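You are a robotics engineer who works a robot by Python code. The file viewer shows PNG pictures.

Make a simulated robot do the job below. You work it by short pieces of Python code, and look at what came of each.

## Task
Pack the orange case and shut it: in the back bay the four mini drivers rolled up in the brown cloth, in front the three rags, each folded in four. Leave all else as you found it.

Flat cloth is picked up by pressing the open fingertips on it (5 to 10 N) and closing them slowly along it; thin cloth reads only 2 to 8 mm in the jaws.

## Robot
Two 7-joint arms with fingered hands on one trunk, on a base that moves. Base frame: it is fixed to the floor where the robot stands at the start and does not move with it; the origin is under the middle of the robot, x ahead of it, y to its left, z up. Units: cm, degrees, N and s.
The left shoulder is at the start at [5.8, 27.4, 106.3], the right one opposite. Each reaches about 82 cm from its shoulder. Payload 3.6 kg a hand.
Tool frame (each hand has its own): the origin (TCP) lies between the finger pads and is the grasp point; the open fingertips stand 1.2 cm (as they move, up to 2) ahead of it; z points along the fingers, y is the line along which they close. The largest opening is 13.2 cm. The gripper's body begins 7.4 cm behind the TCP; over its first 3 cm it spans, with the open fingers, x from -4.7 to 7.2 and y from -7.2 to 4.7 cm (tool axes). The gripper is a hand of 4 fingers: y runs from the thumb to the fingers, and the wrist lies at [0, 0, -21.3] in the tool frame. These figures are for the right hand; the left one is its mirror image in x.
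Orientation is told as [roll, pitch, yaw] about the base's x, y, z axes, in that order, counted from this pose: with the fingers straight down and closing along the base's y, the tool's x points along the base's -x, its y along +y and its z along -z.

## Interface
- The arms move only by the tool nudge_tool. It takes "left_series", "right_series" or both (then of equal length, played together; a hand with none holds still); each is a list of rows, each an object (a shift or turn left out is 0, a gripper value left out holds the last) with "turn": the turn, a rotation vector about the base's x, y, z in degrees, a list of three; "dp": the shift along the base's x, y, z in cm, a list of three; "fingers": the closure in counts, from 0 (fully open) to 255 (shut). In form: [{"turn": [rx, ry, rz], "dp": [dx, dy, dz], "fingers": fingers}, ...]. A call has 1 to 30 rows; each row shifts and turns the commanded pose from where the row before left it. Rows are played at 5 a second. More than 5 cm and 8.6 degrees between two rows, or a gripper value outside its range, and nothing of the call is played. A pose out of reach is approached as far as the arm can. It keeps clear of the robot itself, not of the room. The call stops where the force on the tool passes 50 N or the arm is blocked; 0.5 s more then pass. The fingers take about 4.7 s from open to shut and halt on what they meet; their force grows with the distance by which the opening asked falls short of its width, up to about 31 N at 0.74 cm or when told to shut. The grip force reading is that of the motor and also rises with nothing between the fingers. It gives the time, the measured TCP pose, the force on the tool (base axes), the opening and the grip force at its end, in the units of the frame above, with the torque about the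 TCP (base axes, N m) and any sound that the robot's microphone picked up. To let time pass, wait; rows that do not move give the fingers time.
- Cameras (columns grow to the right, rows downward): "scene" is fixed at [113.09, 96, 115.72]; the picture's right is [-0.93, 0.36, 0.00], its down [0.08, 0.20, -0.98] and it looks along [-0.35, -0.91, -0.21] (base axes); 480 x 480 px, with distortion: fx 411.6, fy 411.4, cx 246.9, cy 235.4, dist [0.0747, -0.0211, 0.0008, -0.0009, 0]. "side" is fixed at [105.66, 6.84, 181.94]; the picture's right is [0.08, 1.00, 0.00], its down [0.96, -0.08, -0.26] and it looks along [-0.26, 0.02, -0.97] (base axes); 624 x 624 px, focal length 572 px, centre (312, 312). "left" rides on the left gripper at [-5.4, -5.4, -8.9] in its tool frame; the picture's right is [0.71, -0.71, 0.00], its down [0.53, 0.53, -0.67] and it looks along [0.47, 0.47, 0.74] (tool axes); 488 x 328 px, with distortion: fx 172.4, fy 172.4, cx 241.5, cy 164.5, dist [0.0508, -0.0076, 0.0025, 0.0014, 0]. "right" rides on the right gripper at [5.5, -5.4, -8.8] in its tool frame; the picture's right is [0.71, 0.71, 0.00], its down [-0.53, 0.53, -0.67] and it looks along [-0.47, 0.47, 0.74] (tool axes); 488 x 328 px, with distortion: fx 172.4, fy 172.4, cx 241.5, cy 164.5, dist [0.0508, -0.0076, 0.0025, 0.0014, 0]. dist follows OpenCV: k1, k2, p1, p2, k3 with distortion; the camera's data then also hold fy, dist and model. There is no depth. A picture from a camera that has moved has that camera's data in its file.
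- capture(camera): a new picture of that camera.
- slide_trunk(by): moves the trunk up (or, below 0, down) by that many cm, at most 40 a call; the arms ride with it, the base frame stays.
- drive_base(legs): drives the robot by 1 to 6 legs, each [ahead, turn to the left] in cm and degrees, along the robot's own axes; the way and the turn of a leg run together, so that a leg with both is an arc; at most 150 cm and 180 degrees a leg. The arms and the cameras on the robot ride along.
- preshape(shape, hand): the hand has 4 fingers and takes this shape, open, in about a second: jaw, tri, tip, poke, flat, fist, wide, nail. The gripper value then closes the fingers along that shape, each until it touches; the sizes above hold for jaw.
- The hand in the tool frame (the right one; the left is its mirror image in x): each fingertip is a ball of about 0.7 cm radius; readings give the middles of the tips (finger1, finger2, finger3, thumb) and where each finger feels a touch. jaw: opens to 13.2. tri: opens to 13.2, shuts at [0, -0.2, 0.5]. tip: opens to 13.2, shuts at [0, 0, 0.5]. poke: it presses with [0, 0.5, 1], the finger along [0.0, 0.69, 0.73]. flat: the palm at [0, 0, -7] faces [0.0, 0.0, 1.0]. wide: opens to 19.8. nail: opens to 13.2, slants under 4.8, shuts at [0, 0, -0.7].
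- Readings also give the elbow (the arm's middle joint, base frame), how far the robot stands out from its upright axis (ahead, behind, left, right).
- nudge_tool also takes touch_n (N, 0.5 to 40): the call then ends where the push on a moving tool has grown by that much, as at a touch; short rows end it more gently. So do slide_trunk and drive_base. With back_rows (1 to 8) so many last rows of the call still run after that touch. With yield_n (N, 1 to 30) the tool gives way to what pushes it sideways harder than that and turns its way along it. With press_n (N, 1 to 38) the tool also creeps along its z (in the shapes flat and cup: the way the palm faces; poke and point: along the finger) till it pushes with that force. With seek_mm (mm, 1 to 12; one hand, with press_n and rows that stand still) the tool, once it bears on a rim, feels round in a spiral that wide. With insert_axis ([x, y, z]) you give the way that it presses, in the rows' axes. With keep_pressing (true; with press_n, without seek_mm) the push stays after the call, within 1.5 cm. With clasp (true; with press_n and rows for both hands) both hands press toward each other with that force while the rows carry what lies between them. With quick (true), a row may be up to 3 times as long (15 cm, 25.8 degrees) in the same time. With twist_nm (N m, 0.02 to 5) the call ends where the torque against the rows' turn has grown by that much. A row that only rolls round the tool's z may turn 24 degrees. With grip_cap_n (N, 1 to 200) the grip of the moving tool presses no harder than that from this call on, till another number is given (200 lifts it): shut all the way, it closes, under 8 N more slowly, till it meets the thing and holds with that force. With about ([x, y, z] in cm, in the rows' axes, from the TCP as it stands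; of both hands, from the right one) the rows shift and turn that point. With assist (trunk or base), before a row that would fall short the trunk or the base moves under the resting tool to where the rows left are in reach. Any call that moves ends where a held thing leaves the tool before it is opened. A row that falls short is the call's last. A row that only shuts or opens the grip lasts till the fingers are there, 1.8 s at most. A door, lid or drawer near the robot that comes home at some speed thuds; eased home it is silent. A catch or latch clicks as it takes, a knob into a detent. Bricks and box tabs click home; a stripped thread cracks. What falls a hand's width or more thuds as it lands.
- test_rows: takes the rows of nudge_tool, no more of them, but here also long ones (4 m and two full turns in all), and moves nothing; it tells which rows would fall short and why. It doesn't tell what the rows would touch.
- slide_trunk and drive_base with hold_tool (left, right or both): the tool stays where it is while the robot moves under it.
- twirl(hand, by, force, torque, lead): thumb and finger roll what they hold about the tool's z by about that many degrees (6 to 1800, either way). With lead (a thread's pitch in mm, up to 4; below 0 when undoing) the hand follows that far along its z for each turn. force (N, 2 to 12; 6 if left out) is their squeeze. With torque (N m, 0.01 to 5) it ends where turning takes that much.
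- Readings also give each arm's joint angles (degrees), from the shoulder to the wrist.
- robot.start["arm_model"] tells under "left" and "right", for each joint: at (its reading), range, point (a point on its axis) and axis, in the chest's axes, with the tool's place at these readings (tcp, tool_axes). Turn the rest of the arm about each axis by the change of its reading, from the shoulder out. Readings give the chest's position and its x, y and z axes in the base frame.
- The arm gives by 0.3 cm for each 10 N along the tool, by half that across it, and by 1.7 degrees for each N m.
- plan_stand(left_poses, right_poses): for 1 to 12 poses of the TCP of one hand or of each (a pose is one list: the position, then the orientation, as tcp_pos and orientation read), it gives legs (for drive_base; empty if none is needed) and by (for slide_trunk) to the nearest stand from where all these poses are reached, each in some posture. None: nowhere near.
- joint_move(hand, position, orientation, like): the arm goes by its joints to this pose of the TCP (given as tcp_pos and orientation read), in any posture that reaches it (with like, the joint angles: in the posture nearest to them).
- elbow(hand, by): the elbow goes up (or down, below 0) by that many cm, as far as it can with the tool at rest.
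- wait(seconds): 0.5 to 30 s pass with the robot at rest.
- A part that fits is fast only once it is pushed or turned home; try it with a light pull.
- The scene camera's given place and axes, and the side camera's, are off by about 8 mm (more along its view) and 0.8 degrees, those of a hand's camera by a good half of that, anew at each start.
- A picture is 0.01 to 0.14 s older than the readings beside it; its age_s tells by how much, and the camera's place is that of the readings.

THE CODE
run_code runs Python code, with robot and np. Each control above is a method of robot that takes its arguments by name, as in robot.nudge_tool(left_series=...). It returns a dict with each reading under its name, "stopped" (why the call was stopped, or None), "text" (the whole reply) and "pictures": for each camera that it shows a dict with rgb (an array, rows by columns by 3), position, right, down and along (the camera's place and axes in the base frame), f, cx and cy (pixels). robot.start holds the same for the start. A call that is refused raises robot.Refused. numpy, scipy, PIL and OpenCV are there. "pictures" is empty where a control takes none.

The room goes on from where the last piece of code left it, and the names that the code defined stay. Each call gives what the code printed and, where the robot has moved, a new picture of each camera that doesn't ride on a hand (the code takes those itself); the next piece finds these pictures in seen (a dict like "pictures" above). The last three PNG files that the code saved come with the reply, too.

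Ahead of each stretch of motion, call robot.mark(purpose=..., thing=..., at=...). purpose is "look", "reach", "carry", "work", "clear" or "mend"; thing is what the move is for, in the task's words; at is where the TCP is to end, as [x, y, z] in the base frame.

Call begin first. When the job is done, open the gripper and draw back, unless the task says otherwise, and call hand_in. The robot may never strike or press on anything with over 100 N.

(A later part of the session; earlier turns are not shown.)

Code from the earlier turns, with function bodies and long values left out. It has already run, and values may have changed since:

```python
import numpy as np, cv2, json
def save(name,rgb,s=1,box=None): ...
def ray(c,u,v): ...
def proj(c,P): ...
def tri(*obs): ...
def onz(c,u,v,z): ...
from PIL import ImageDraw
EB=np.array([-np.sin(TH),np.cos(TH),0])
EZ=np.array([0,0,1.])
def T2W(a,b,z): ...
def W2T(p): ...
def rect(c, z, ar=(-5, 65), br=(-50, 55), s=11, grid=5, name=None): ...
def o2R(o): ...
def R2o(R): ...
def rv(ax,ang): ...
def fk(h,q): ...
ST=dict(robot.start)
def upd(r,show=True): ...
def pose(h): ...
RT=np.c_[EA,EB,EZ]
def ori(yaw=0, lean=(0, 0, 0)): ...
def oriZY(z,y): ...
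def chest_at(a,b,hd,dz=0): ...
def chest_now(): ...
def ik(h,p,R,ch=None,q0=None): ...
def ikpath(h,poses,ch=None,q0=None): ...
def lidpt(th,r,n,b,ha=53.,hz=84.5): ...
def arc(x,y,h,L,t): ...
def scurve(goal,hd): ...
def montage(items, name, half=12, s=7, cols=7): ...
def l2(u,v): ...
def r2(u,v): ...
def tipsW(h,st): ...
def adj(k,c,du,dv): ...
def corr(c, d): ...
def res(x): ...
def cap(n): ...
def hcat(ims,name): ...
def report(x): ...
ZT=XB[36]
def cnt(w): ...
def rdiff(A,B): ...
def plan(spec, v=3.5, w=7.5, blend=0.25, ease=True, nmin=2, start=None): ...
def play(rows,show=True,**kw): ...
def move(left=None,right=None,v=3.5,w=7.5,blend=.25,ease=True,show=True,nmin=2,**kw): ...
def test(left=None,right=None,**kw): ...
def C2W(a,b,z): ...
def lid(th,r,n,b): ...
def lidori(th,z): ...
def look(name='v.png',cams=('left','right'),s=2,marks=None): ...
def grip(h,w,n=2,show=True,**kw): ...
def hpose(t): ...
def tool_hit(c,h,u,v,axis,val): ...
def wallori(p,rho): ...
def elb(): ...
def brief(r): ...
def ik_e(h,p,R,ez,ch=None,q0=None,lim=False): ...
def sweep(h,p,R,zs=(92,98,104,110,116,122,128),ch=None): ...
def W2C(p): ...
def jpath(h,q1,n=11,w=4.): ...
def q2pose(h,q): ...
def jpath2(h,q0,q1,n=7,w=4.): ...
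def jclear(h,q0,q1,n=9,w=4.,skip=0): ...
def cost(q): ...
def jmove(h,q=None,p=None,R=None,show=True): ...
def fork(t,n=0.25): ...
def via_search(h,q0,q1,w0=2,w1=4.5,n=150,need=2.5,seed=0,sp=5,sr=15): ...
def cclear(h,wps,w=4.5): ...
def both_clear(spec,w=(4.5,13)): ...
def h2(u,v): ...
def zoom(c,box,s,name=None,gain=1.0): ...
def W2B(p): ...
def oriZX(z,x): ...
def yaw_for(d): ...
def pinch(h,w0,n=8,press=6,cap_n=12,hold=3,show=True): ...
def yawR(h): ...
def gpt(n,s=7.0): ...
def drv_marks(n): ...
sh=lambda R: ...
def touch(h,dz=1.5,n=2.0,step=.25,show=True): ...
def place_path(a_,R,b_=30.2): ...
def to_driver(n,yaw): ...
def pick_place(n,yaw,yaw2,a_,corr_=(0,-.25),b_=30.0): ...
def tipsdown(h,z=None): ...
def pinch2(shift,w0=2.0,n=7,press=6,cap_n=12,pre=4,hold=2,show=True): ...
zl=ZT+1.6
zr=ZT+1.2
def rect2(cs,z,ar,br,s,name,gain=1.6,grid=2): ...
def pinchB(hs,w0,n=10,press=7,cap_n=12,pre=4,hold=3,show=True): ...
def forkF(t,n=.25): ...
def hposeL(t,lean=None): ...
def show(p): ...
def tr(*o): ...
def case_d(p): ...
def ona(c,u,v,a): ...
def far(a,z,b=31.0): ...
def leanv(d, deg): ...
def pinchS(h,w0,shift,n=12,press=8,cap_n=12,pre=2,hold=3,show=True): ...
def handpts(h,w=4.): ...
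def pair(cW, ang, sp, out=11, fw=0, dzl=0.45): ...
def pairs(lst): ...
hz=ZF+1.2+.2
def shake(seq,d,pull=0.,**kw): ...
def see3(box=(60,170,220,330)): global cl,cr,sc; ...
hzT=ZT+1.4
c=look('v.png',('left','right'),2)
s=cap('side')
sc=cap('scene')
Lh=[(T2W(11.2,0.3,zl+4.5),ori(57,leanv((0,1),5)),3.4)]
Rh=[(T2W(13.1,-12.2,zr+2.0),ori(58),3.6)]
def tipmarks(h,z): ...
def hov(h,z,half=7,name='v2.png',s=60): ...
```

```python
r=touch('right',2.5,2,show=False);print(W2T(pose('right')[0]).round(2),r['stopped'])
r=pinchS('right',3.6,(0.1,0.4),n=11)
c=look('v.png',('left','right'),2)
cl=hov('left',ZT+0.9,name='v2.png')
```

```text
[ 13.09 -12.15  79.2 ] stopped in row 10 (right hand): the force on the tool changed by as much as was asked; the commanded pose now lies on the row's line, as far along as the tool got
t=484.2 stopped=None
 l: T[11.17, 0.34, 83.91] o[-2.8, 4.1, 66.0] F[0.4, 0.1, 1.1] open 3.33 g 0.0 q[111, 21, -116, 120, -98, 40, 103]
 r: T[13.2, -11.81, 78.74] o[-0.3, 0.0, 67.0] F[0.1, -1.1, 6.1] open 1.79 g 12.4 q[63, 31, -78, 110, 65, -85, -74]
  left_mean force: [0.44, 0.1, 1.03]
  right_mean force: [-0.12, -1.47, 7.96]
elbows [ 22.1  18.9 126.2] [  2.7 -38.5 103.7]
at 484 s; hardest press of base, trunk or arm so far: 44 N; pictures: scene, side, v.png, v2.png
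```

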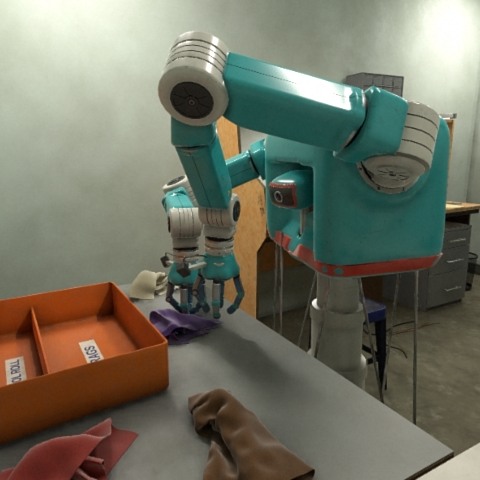

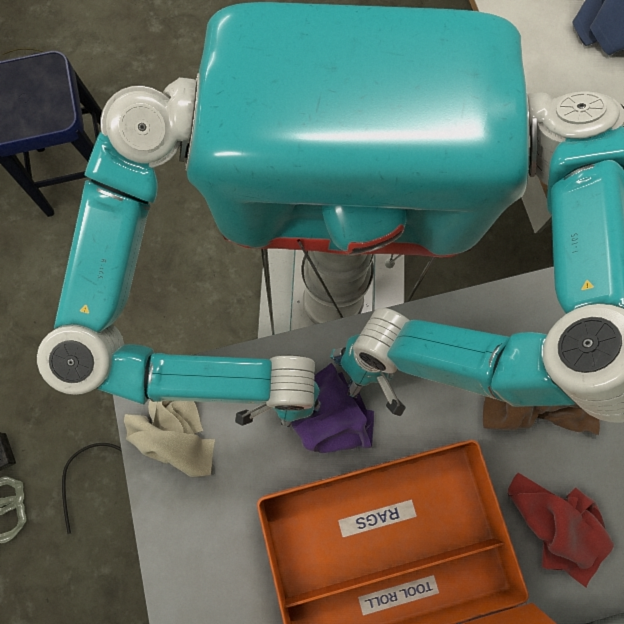

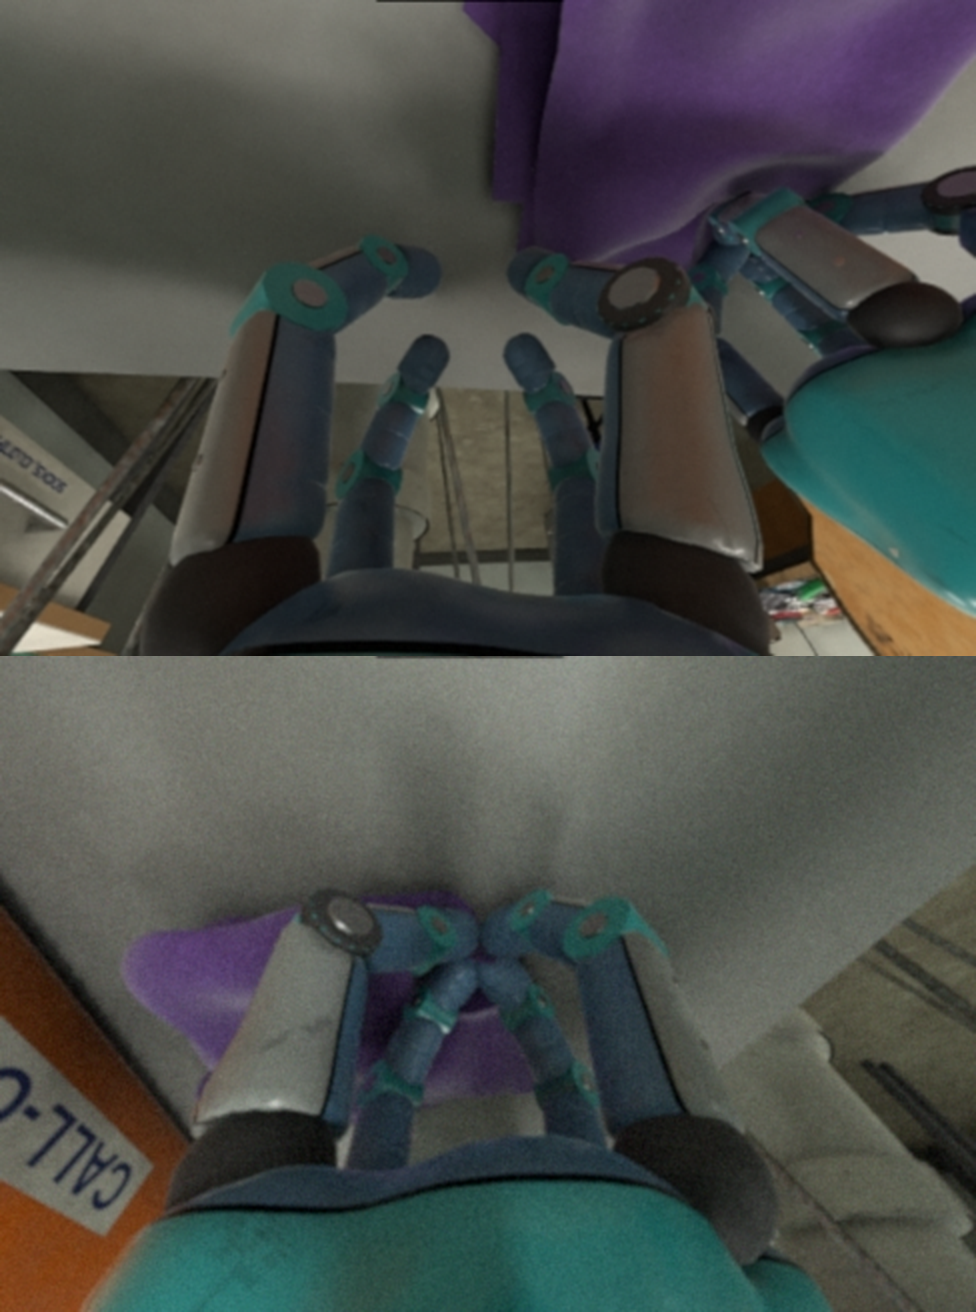

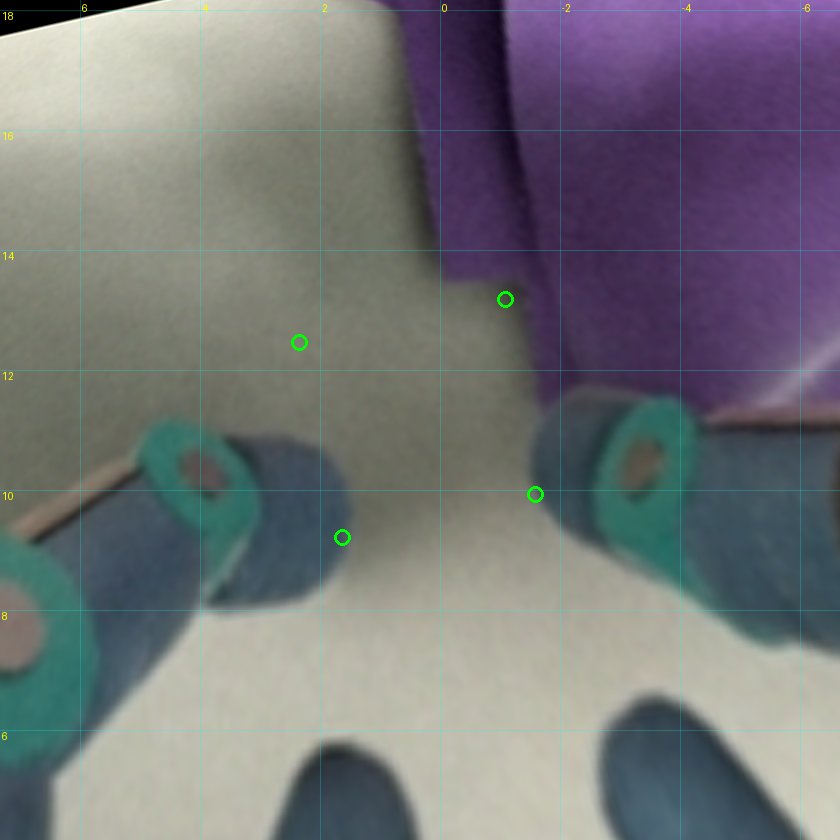

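```python
Lh=[(T2W(11.0,-3.2,zl+1.8),ori(50),3.4)]
Rh=[(T2W(13.1,-12.0,zr+0.6),ori(58,leanv((0.1,-1),14)))]
both_clear({'left':Lh,'right':Rh},(3.4,1.8));t=test(Lh,Rh)
robot.mark(purpose='reach',thing='purple rag',at=T2W(11.0,-3.2,zl).tolist())
r=move(Lh,Rh,v=1.5,w=5)
cl=hov('left',ZT+0.85,name='v2.png');c=look('v.png',('left','right'),2)
```

```text
min hands, caseL, caseR, tableL, tableR [ 2.2  7.3  9.8  2.2 -0.2]
4 rows: every row is in reach
left fingertips at the last pose, as now bent (base frame): [[91.7, 15.2, 80.6], [88.4, 14.3, 80.6], [89.2, 11.1, 80.6], [92.5, 11.9, 80.7]]
right fingertips at the last pose, as now bent (base frame): [[93.4, 3.9, 78.9], [93.3, 5.0, 79.5], [94.1, 5.5, 79.3], [94.7, 4.4, 79.0]]
t=485.7 stopped=None
 l: T[11.03, -3.2, 81.29] o[-0.1, 0.0, 59.0] F[0.4, 0.1, 0.7] open 3.33 g 0.1 q[108, 12, -114, 107, -88, 45, 87]
 r: T[13.08, -11.98, 79.42] o[8.8, -10.9, 66.1] F[0.0, 0.2, 0.3] open 1.75 g 12.0 q[58, 38, -72, 111, 71, -75, -83]
elbows [ 20.9  14.9 123.1] [ -0.6 -42.1 103. ]
at 486 s; hardest press of base, trunk or arm so far: 44 N; pictures: scene, side, v2.png, v.png
```

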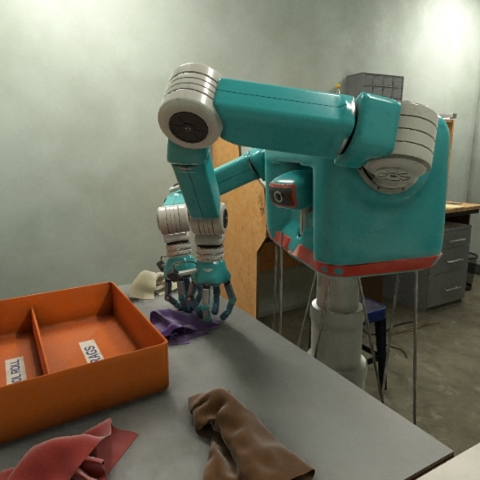

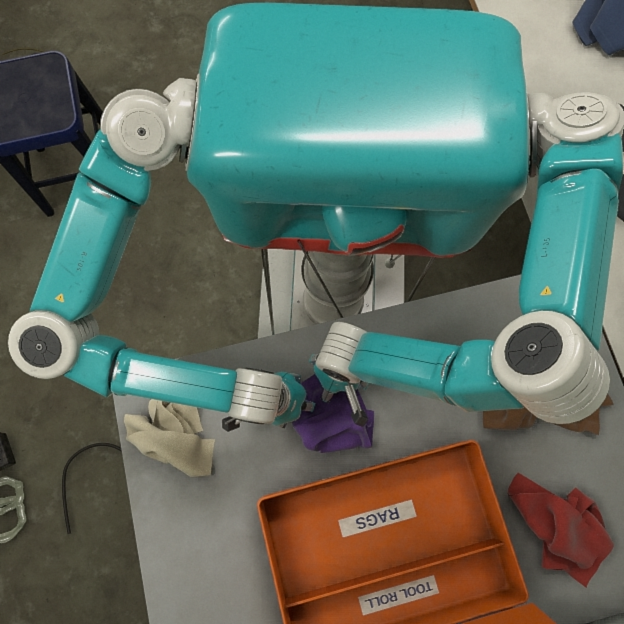

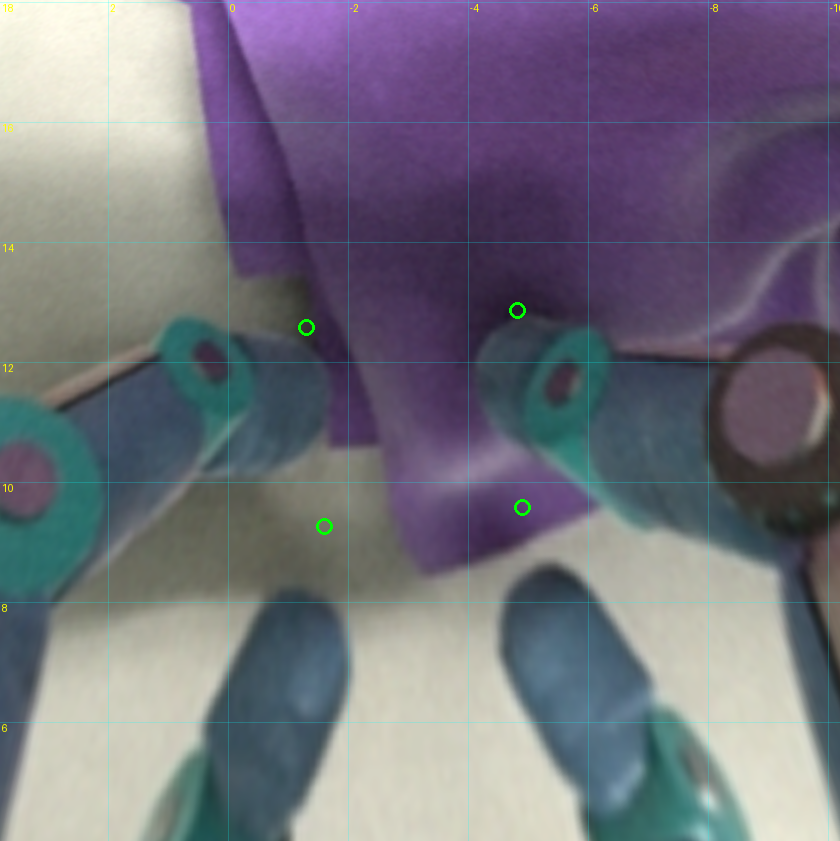

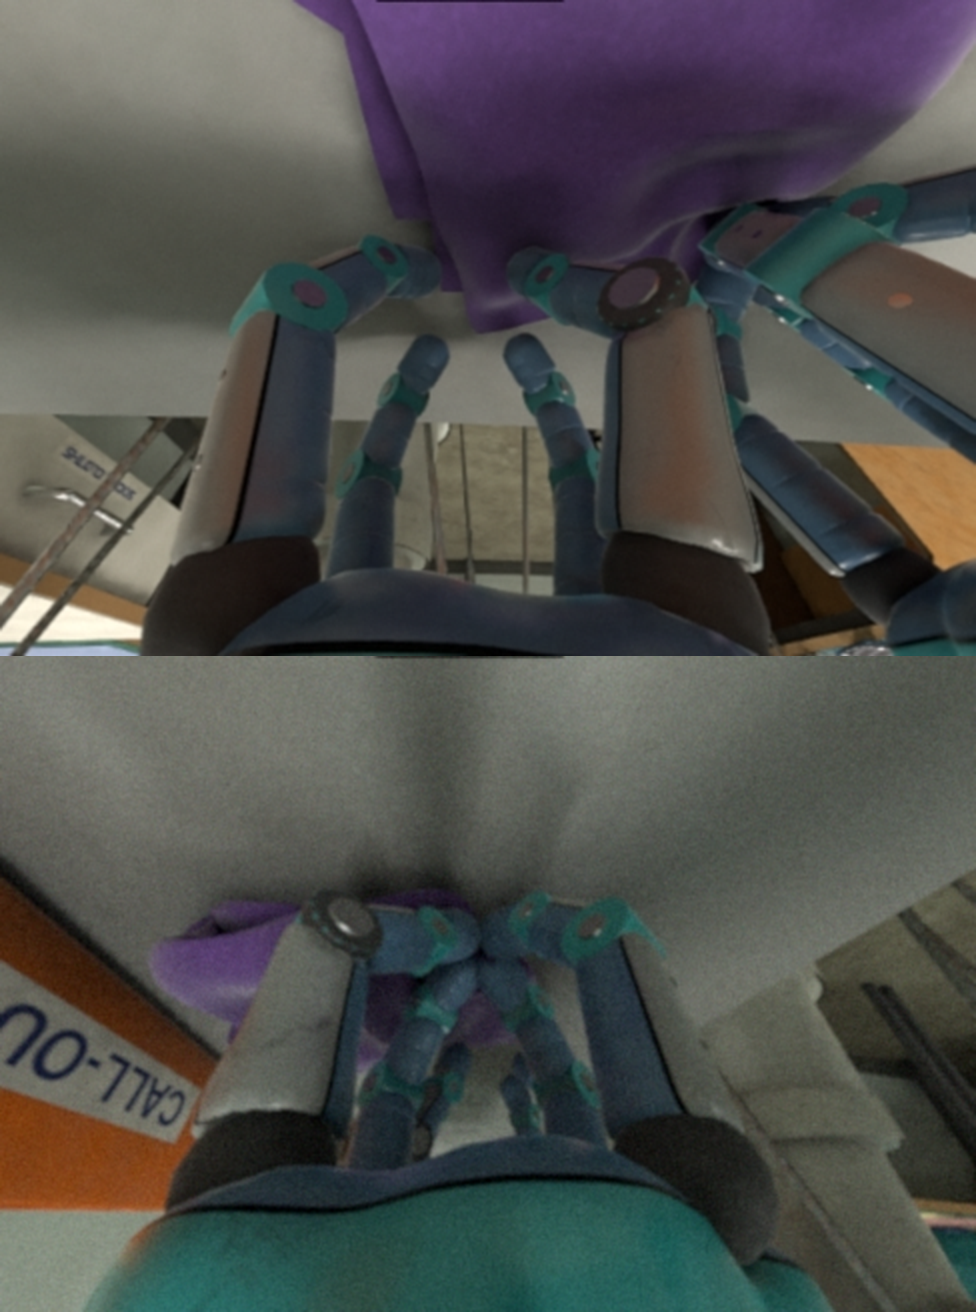

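```python
r=move([(T2W(10.85,-3.75,zl+0.9),ori(50))],None,v=1.2,show=False)
r=touch('left',1.5,2,show=False);print(W2T(pose('left')[0]).round(2),r['stopped'])
r=pinchS('left',3.4,(0.0,-0.2),n=11)
c=look('v.png',('left','right'),2)
sc=cap('scene');zoom(sc,(140,285,240,355),10,'sc.png',1.8)
```

```text
[10.83 -3.71 79.71] stopped in row 5 (left hand): the force on the tool changed by as much as was asked; the commanded pose now lies on the row's line, as far along as the tool got
t=492.9 stopped=None
 l: T[10.8, -3.9, 79.34] o[-0.1, 0.1, 59.0] F[0.0, 1.3, 8.1] open 2.09 g 12.6 q[106, 10, -115, 104, -89, 44, 88]
 r: T[13.05, -11.96, 79.42] o[8.7, -10.8, 66.1] F[-0.1, 0.3, 0.2] open 1.75 g 11.6 q[58, 38, -72, 111, 71, -75, -83]
  left_mean force: [0.07, 1.28, 8.17]
  right_mean force: [-0.12, 0.29, 0.26]
elbows [ 20.7  14.  121.3] [ -0.6 -42.1 103. ]
at 493 s; hardest press of base, trunk or arm so far: 44 N; pictures: scene, side, v.png, sc.png
```

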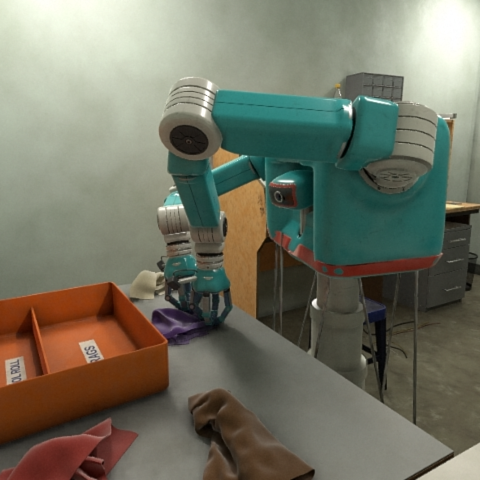

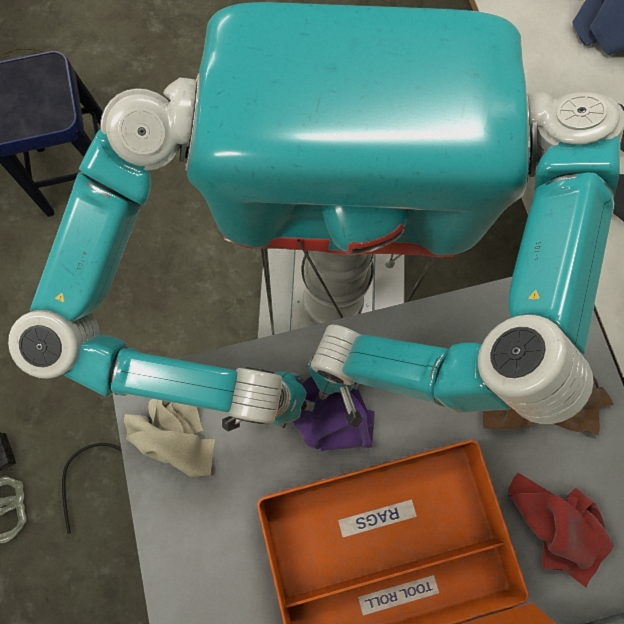

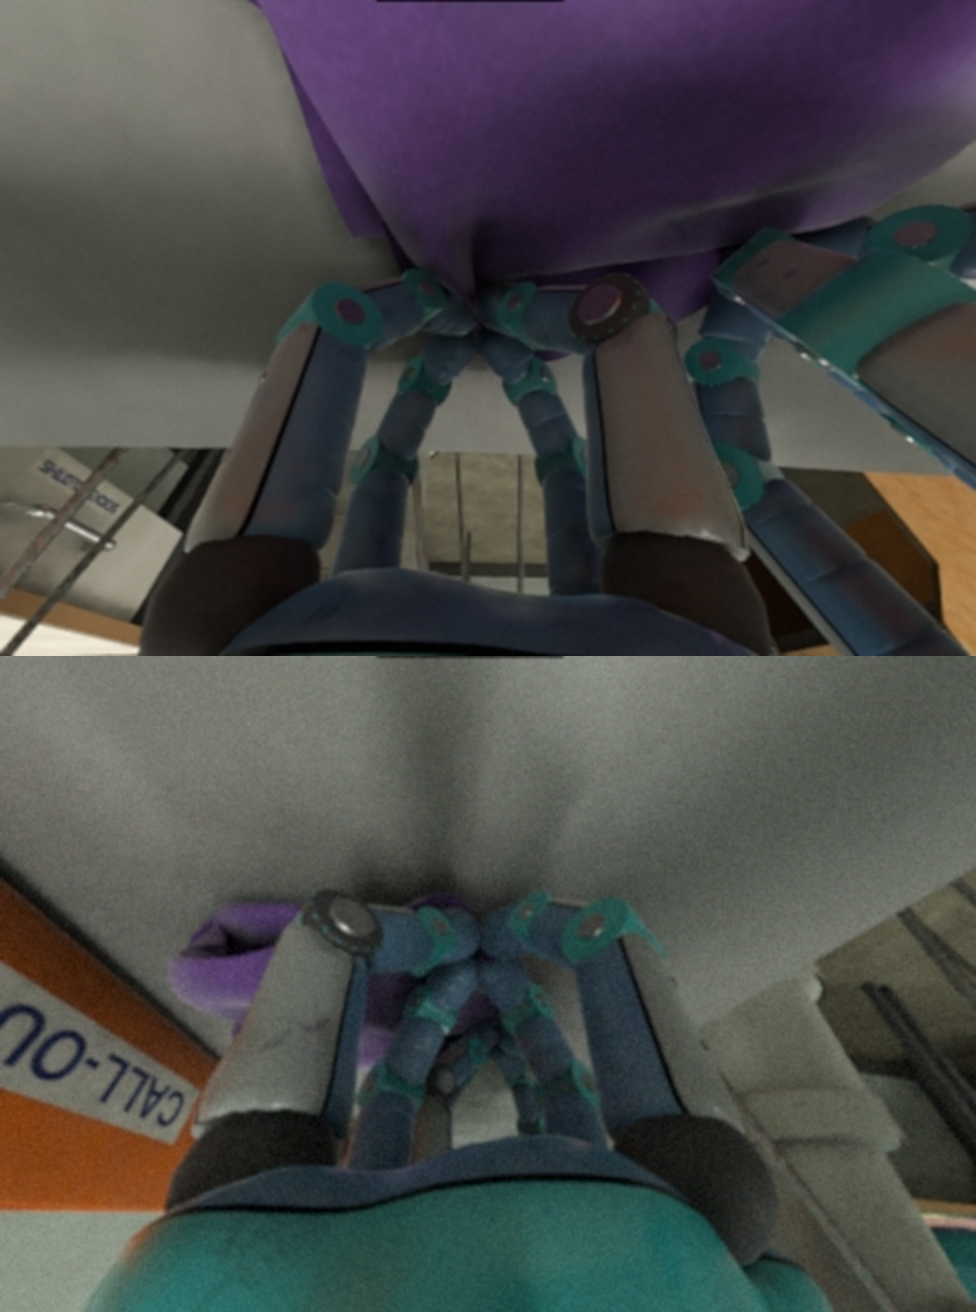

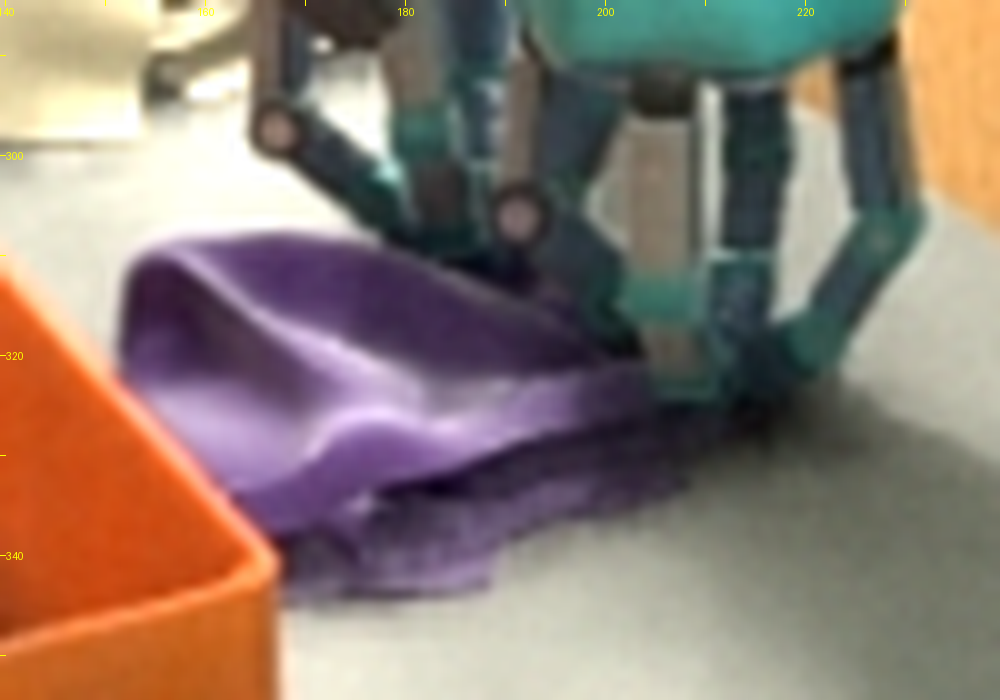

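```python
def pair2(cW,sp,out=10,fw=0,yl=40,yr=45,ang=90,dzl=.45):
    u=np.array([np.cos(np.radians(ang)),np.sin(np.radians(ang))]);d=RT@np.r_[u,0];n=np.array([-u[1],u[0]])
    def lv(s):
        v=s*u*out+n*fw;return leanv(v,np.linalg.norm(v))
    return (cW+d*sp/2+EZ*dzl/2,ori(yl+ang-90,lv(1))),(cW-d*sp/2-EZ*dzl/2,ori(yr+ang-90,lv(-1)))
def pairs2(lst):
    P=[pair2(*a) for a in lst];return [p[0] for p in P],[p[1] for p in P]
print(np.linalg.norm(pose('left')[0]-pose('right')[0]))
L3,R3=pairs2([(T2W(12.8,-7.8,hzT+6),8.4,8,0,38,44,102),(T2W(17,-7.5,hzT+17),8.4,9,0,40,45,95),(T2W(20,-7.5,hzT+27),8.4,9,0,42,45,91)])
both_clear({'left':L3,'right':R3},(2,1.8));t=test(L3,R3)
if 'every row is in reach' in t['text']:
    robot.mark(purpose='carry',thing='purple rag',at=C2W(3,-6,hz+22).tolist())
    r=move(L3,R3,v=2.6,w=5)
    c=look('v.png',('left','right'),2)
    sc=cap('scene');zoom(sc,(90,170,250,350),6,'sc.png',1.7)
```

```text
8.376664013794512
min hands, caseL, caseR, tableL, tableR [1.4 6.9 9.7 1.  0.8]
11 rows: every row is in reach
left fingertips at the last pose, as now bent (base frame): [[99.7, 15.0, 106.1], [98.5, 14.9, 106.0], [98.6, 13.6, 106.1], [100.0, 13.8, 106.2]]
right fingertips at the last pose, as now bent (base frame): [[100.2, 5.5, 105.6], [100.2, 6.5, 106.1], [101.2, 6.8, 105.9], [101.5, 5.6, 105.7]]
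t=496.2 stopped=None
 l: T[19.96, -3.35, 106.22] o[-6.5, 5.9, 52.1] F[0.3, 0.4, 0.6] open 1.61 g 11.7 q[122, 41, -96, 106, -60, 64, 50]
 r: T[20.15, -11.73, 106.0] o[6.5, -6.2, 55.0] F[0.0, 0.0, 0.0] open 1.75 g 11.6 q[87, 37, -54, 100, 98, -100, -71]
elbows [ 20.4  27.9 134.8] [  5.8 -38.5 118.3]
at 499 s; hardest press of base, trunk or arm so far: 44 N; pictures: scene, side, v.png, sc.png
```

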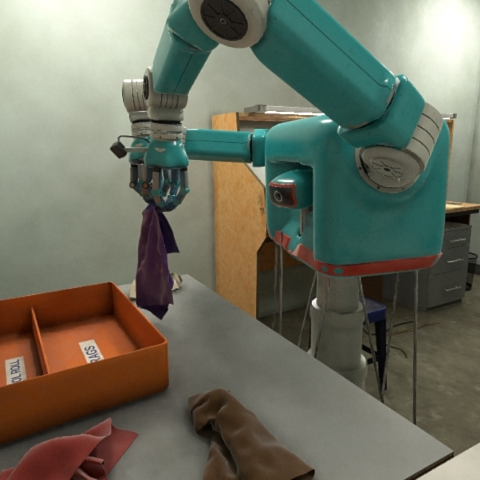

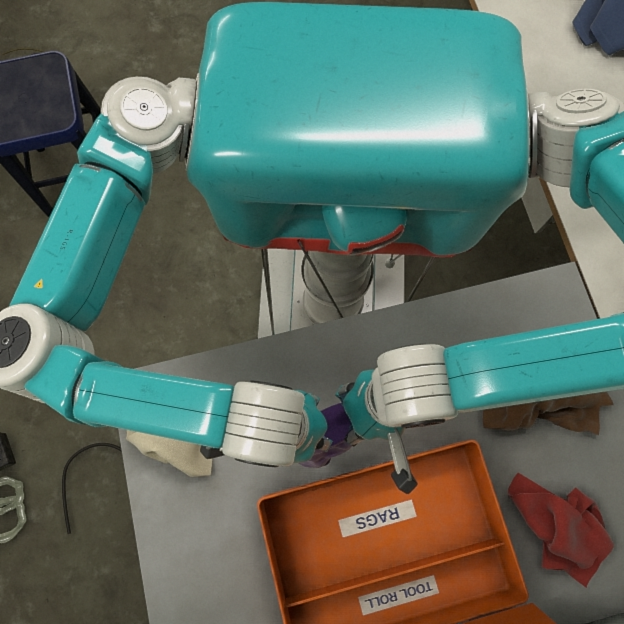

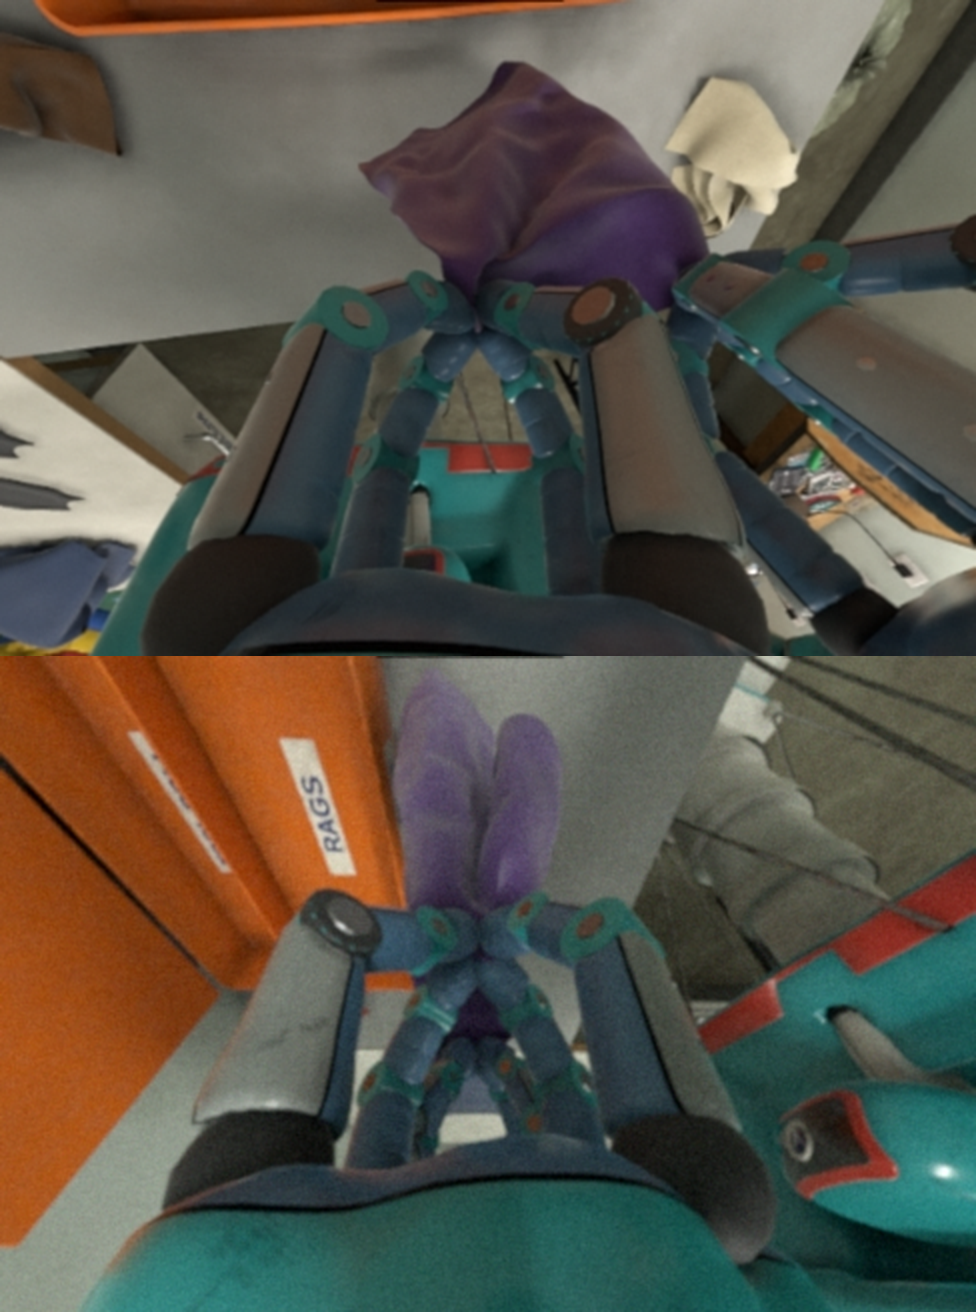

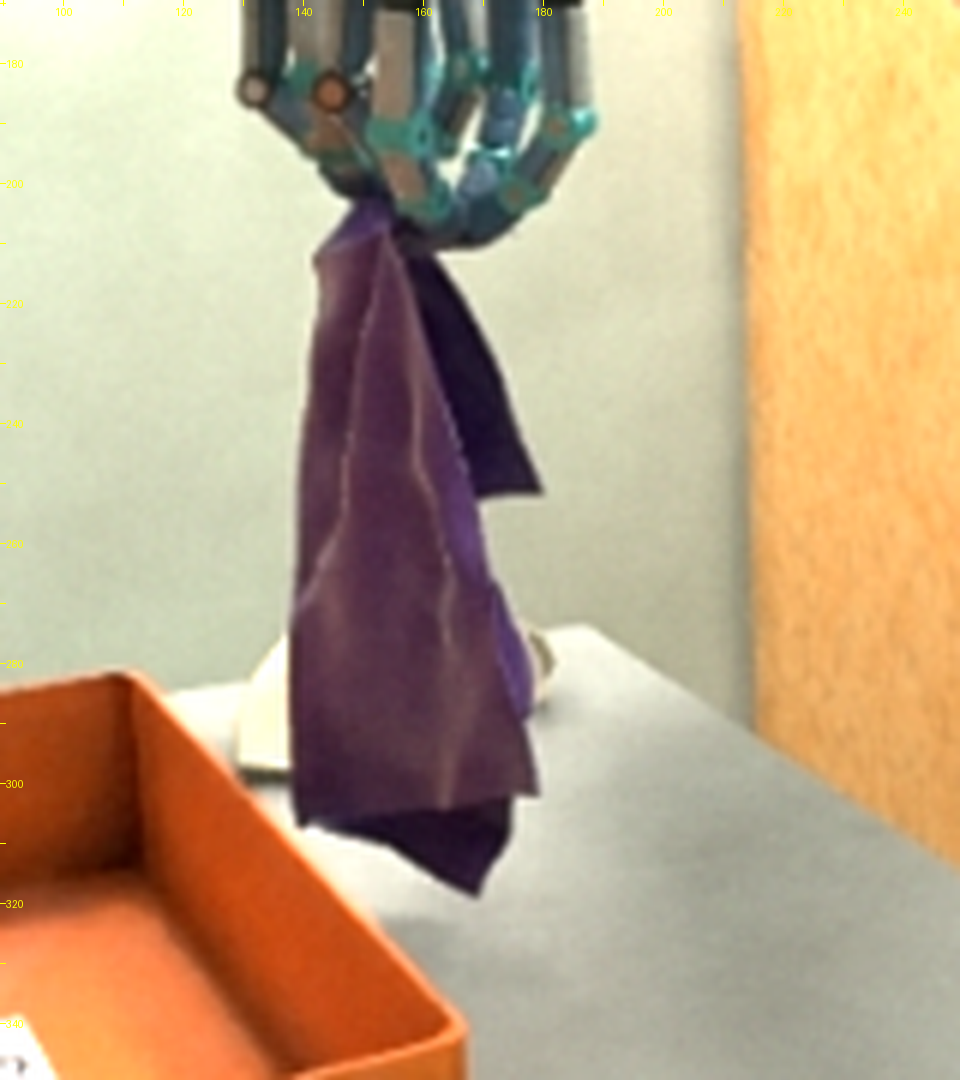

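```python
cl,cr=c['left'],c['right'];s=cap('side')
zoom(cr,(180,0,310,150),7,'v.png',2.0)
zoom(s,(285,385,375,480),10,'s.png',2.2)
# epipolar line of the drooping corner in the other pictures
o,d=ray(sc,180,251)
for bb in (-1,-3,-5,-7,-9,-11,-13,-15):
    t=(bb-W2T(o)[1])/(d@EB);p=o+t*d
    print(W2T(p).round(1),'right',proj(cr,p)[0].round(0),'side',proj(s,p)[0].round(0),'dist to M %.1f'%np.linalg.norm(p-pose('right')[0]+.5*EZ))
for nm,o in [('crease bottom',((cr,215,6),(sc,139,307))),('held bottom',((cl,179,82),(sc,179,302)))]:
    p=tr(*o);print(nm,W2T(p).round(1),[(proj(c_,p)[0]-[u,v]).round(1) for c_,u,v in o])
```

```text
[18.4 -1.  96.4] right [250. 155.] side [370. 404.] dist to M 14.2
[17.7 -3.  95.9] right [256. 143.] side [355. 403.] dist to M 13.2
[16.9 -5.  95.3] right [263. 130.] side [341. 402.] dist to M 12.6
[16.2 -7.  94.8] right [271. 115.] side [327. 400.] dist to M 12.3
[15.4 -9.  94.3] right [279.  98.] side [312. 399.] dist to M 12.5
[ 14.7 -11.   93.8] right [289.  79.] side [298. 398.] dist to M 13.0
[ 13.9 -13.   93.3] right [300.  57.] side [285. 396.] dist to M 13.8
[ 13.2 -15.   92.7] right [313.  32.] side [271. 395.] dist to M 14.9
crease bottom [ 23.6 -14.6  81.1] [array([0.8, 0.3]), array([-0.5,  0. ])]
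held bottom [20.2  2.6 87.3] [array([-0., -1.]), array([ 0.6, -0.2])]
at 500 s; hardest press of base, trunk or arm so far: 44 N; pictures: v.png, s.png
```

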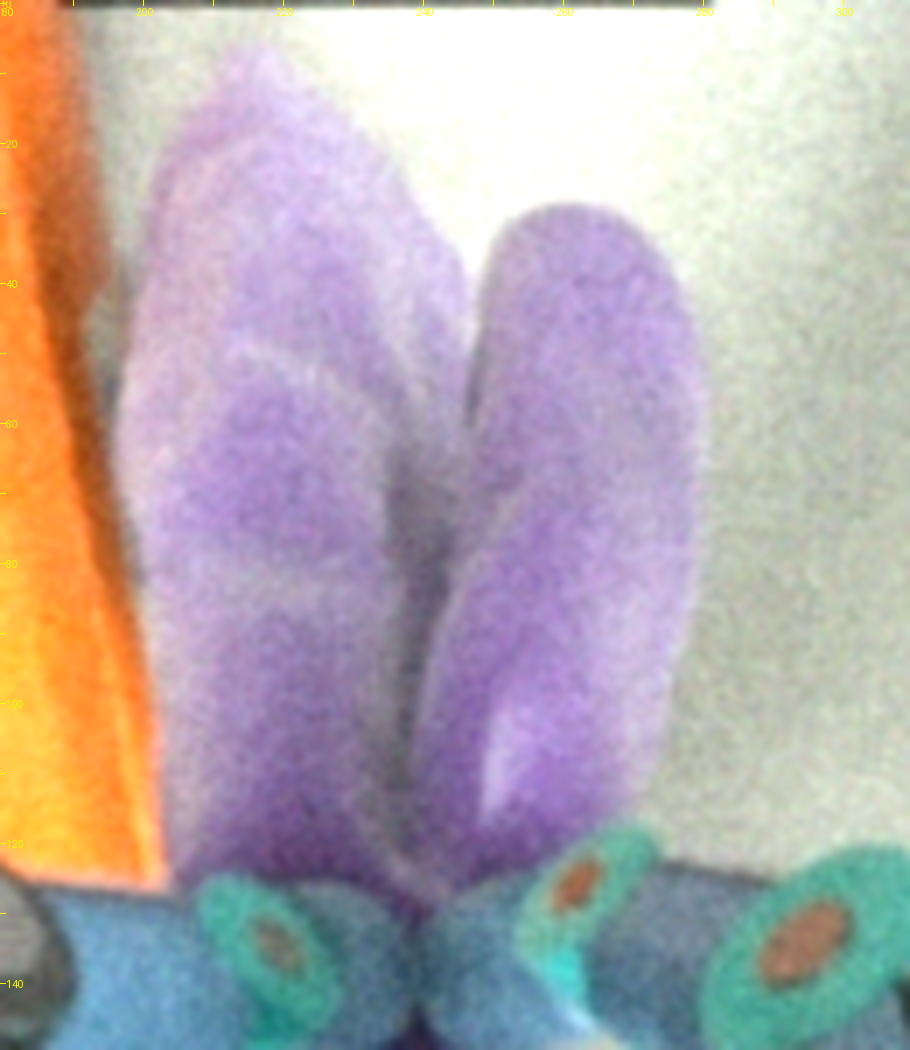

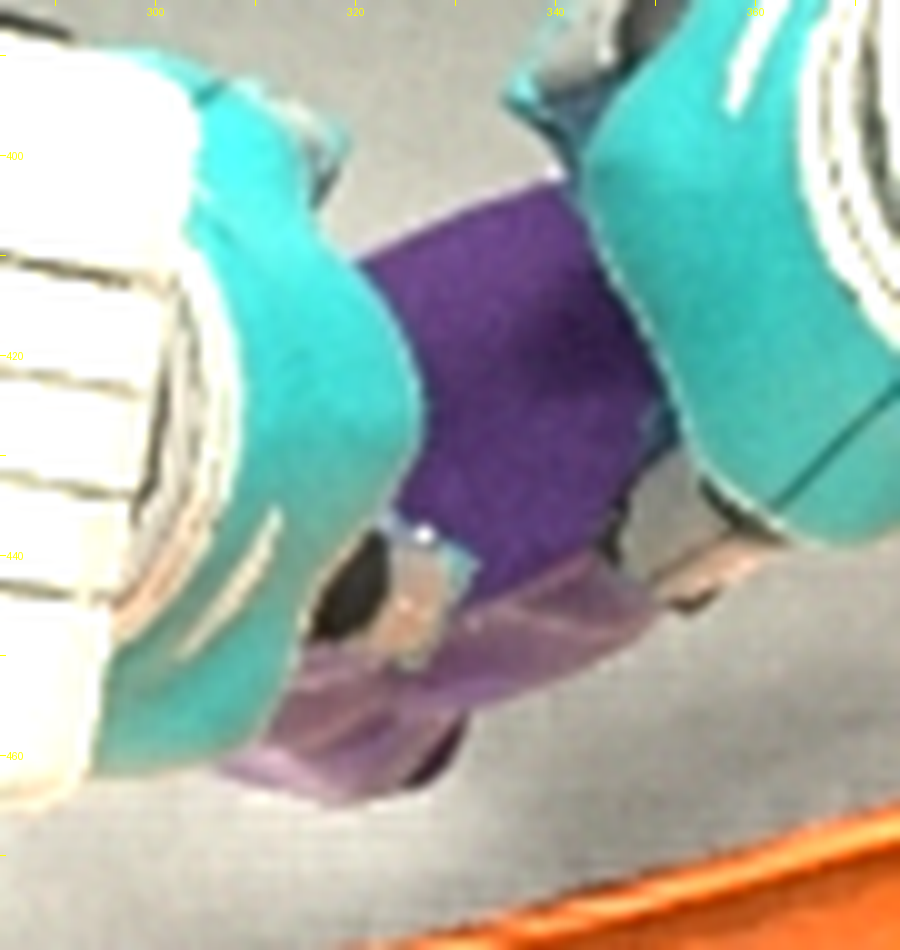

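```python
L3,R3=pairs2([(T2W(21.5,-4.5,hzT+24.6),8.4,9,0,42,45,90),(T2W(19.5,-3.5,hzT+22.3),8.4,9,0,42,45,90),(T2W(14.5,-3.3,hzT+18.3),8.4,9,0,42,45,90),(T2W(9.8,-3.3,hzT+12.8),8.4,9,0,42,45,90),(T2W(9,-3.3,hzT+10.3),8.4,9,-2,42,45,90)])
both_clear({'left':L3,'right':R3},(2,1.8));t=test(L3,R3)
if 'every row is in reach' in t['text']:
    robot.mark(purpose='mend',thing='purple rag',at=T2W(9,-4,hzT+1.5).tolist())
    r=move(L3,R3,v=1.8,w=5)
    c=look('v.png',('left','right'),2)
    sc=cap('scene');zoom(sc,(130,240,290,370),6,'sc.png',1.7)
```

```text
min hands, caseL, caseR, tableL, tableR [ 2.  14.  14.8 10.5 10.1]
9 rows: every row is in reach
left fingertips at the last pose, as now bent (base frame): [[88.2, 17.4, 89.5], [87.0, 17.4, 89.5], [87.1, 16.0, 89.6], [88.5, 16.2, 89.7]]
right fingertips at the last pose, as now bent (base frame): [[88.5, 7.9, 88.9], [88.5, 8.9, 89.4], [89.5, 9.2, 89.2], [89.8, 8.0, 89.0]]
t=503.9 stopped=None
 l: T[8.97, 0.94, 89.83] o[-5.5, 7.3, 50.5] F[0.3, 0.3, 0.8] open 1.61 g 12.1 q[115, 30, -109, 129, -95, 42, 89]
 r: T[8.94, -7.44, 89.42] o[7.9, -4.9, 53.5] F[0.1, 0.4, 0.3] open 1.75 g 11.9 q[70, 34, -69, 124, 79, -87, -50]
elbows [ 22.1  22.6 129.6] [  4.2 -39.1 108.2]
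at 504 s; hardest press of base, trunk or arm so far: 44 N; pictures: scene, side, v.png, sc.png
```

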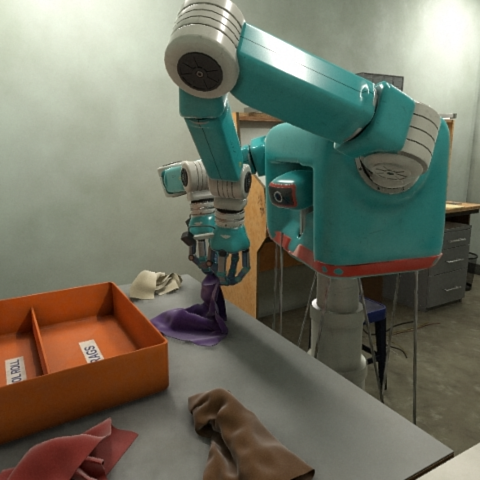

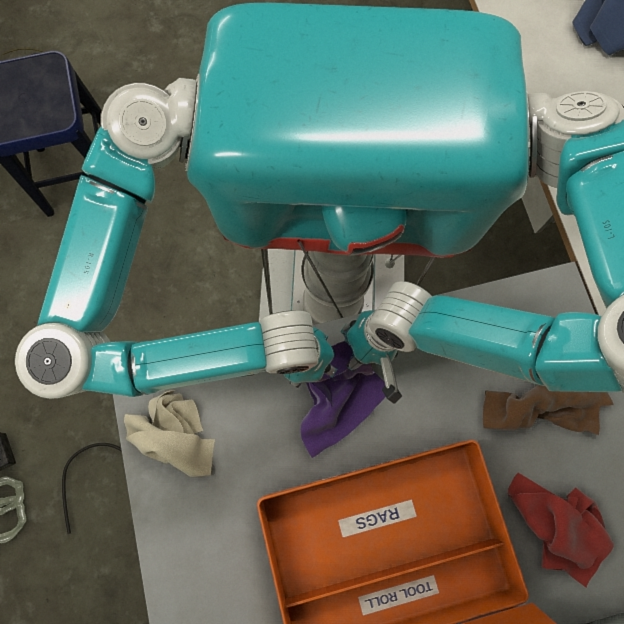

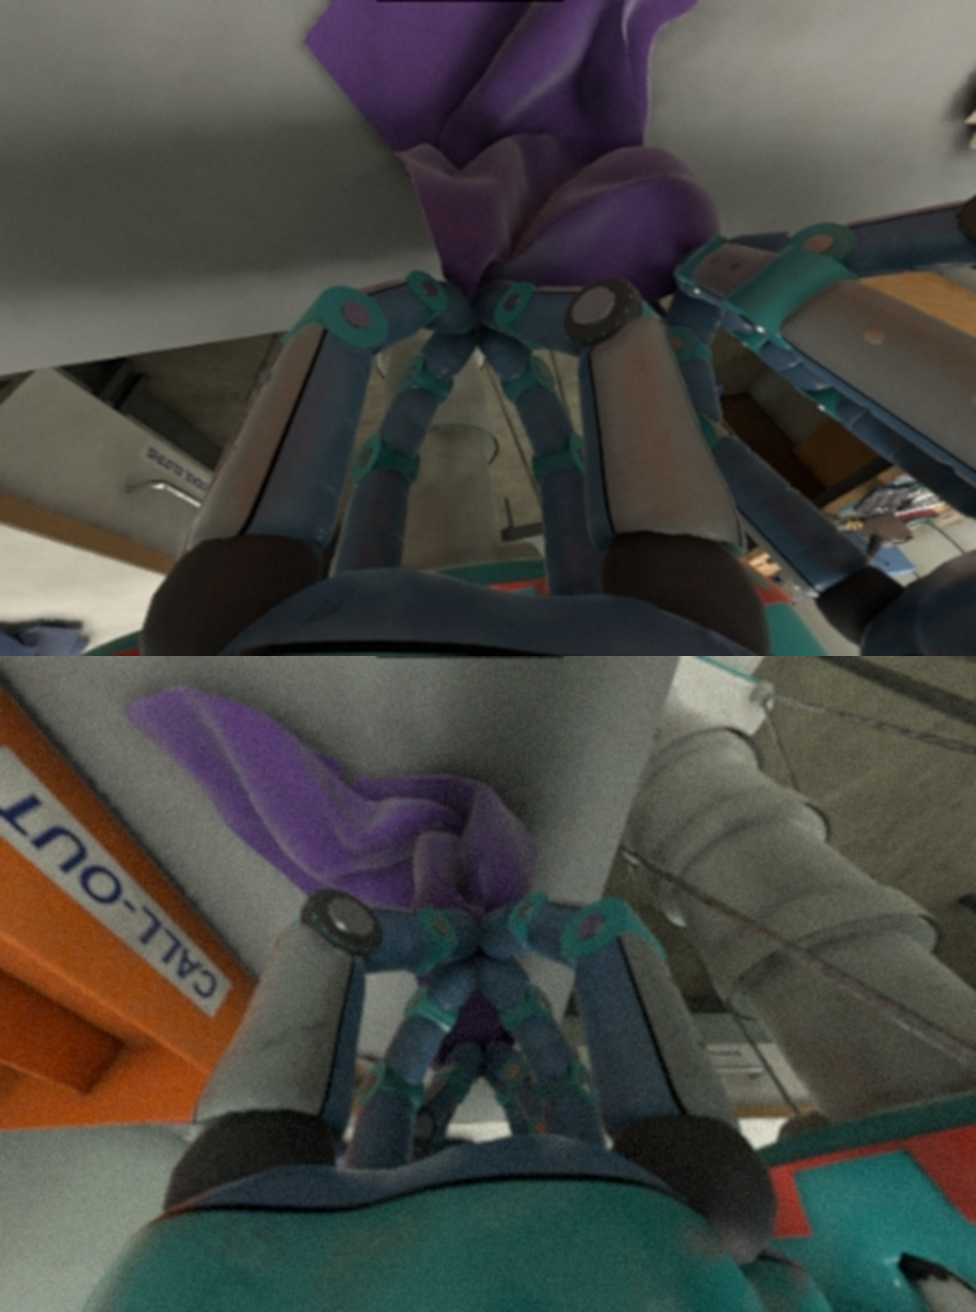

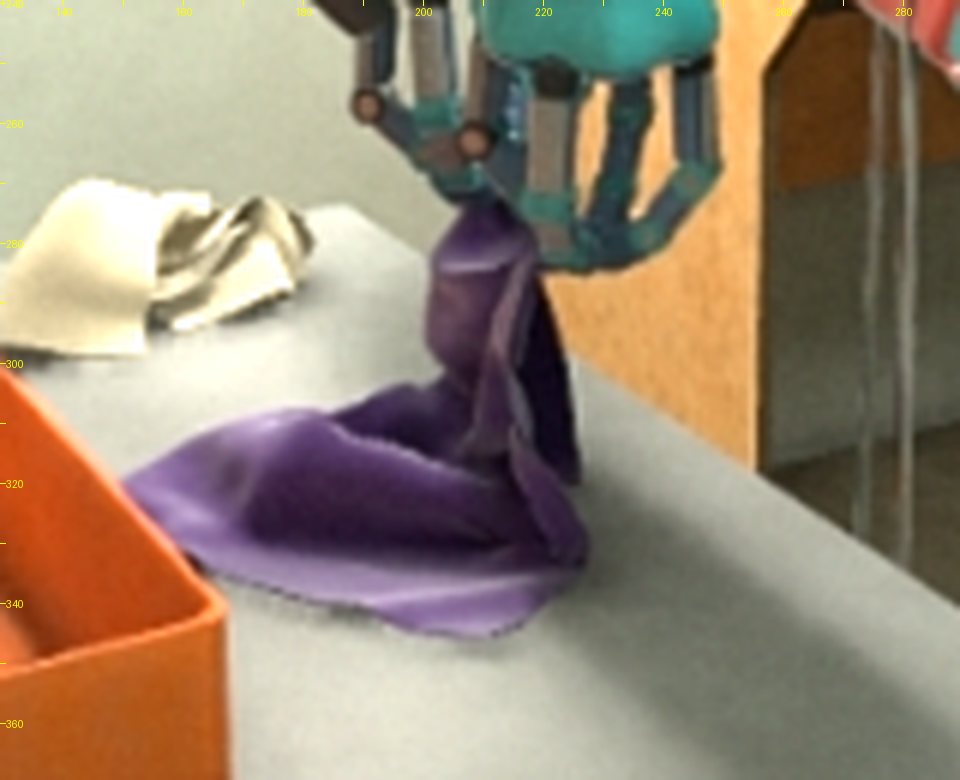

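```python
cl,cr=c['left'],c['right'];s=cap('side')
rect2([s],ZT+0.3,(2,28),(-19,9),36,'s.png',1.7)
zoom(cr,(50,0,280,135),4.5,'v.png',1.7)
rect2([cl],ZT+0.7,(6,28),(-19,9),36,'v2.png',1.7)
```

```text
at 504 s; hardest press of base, trunk or arm so far: 44 N; pictures: s.png, v.png, v2.png
```

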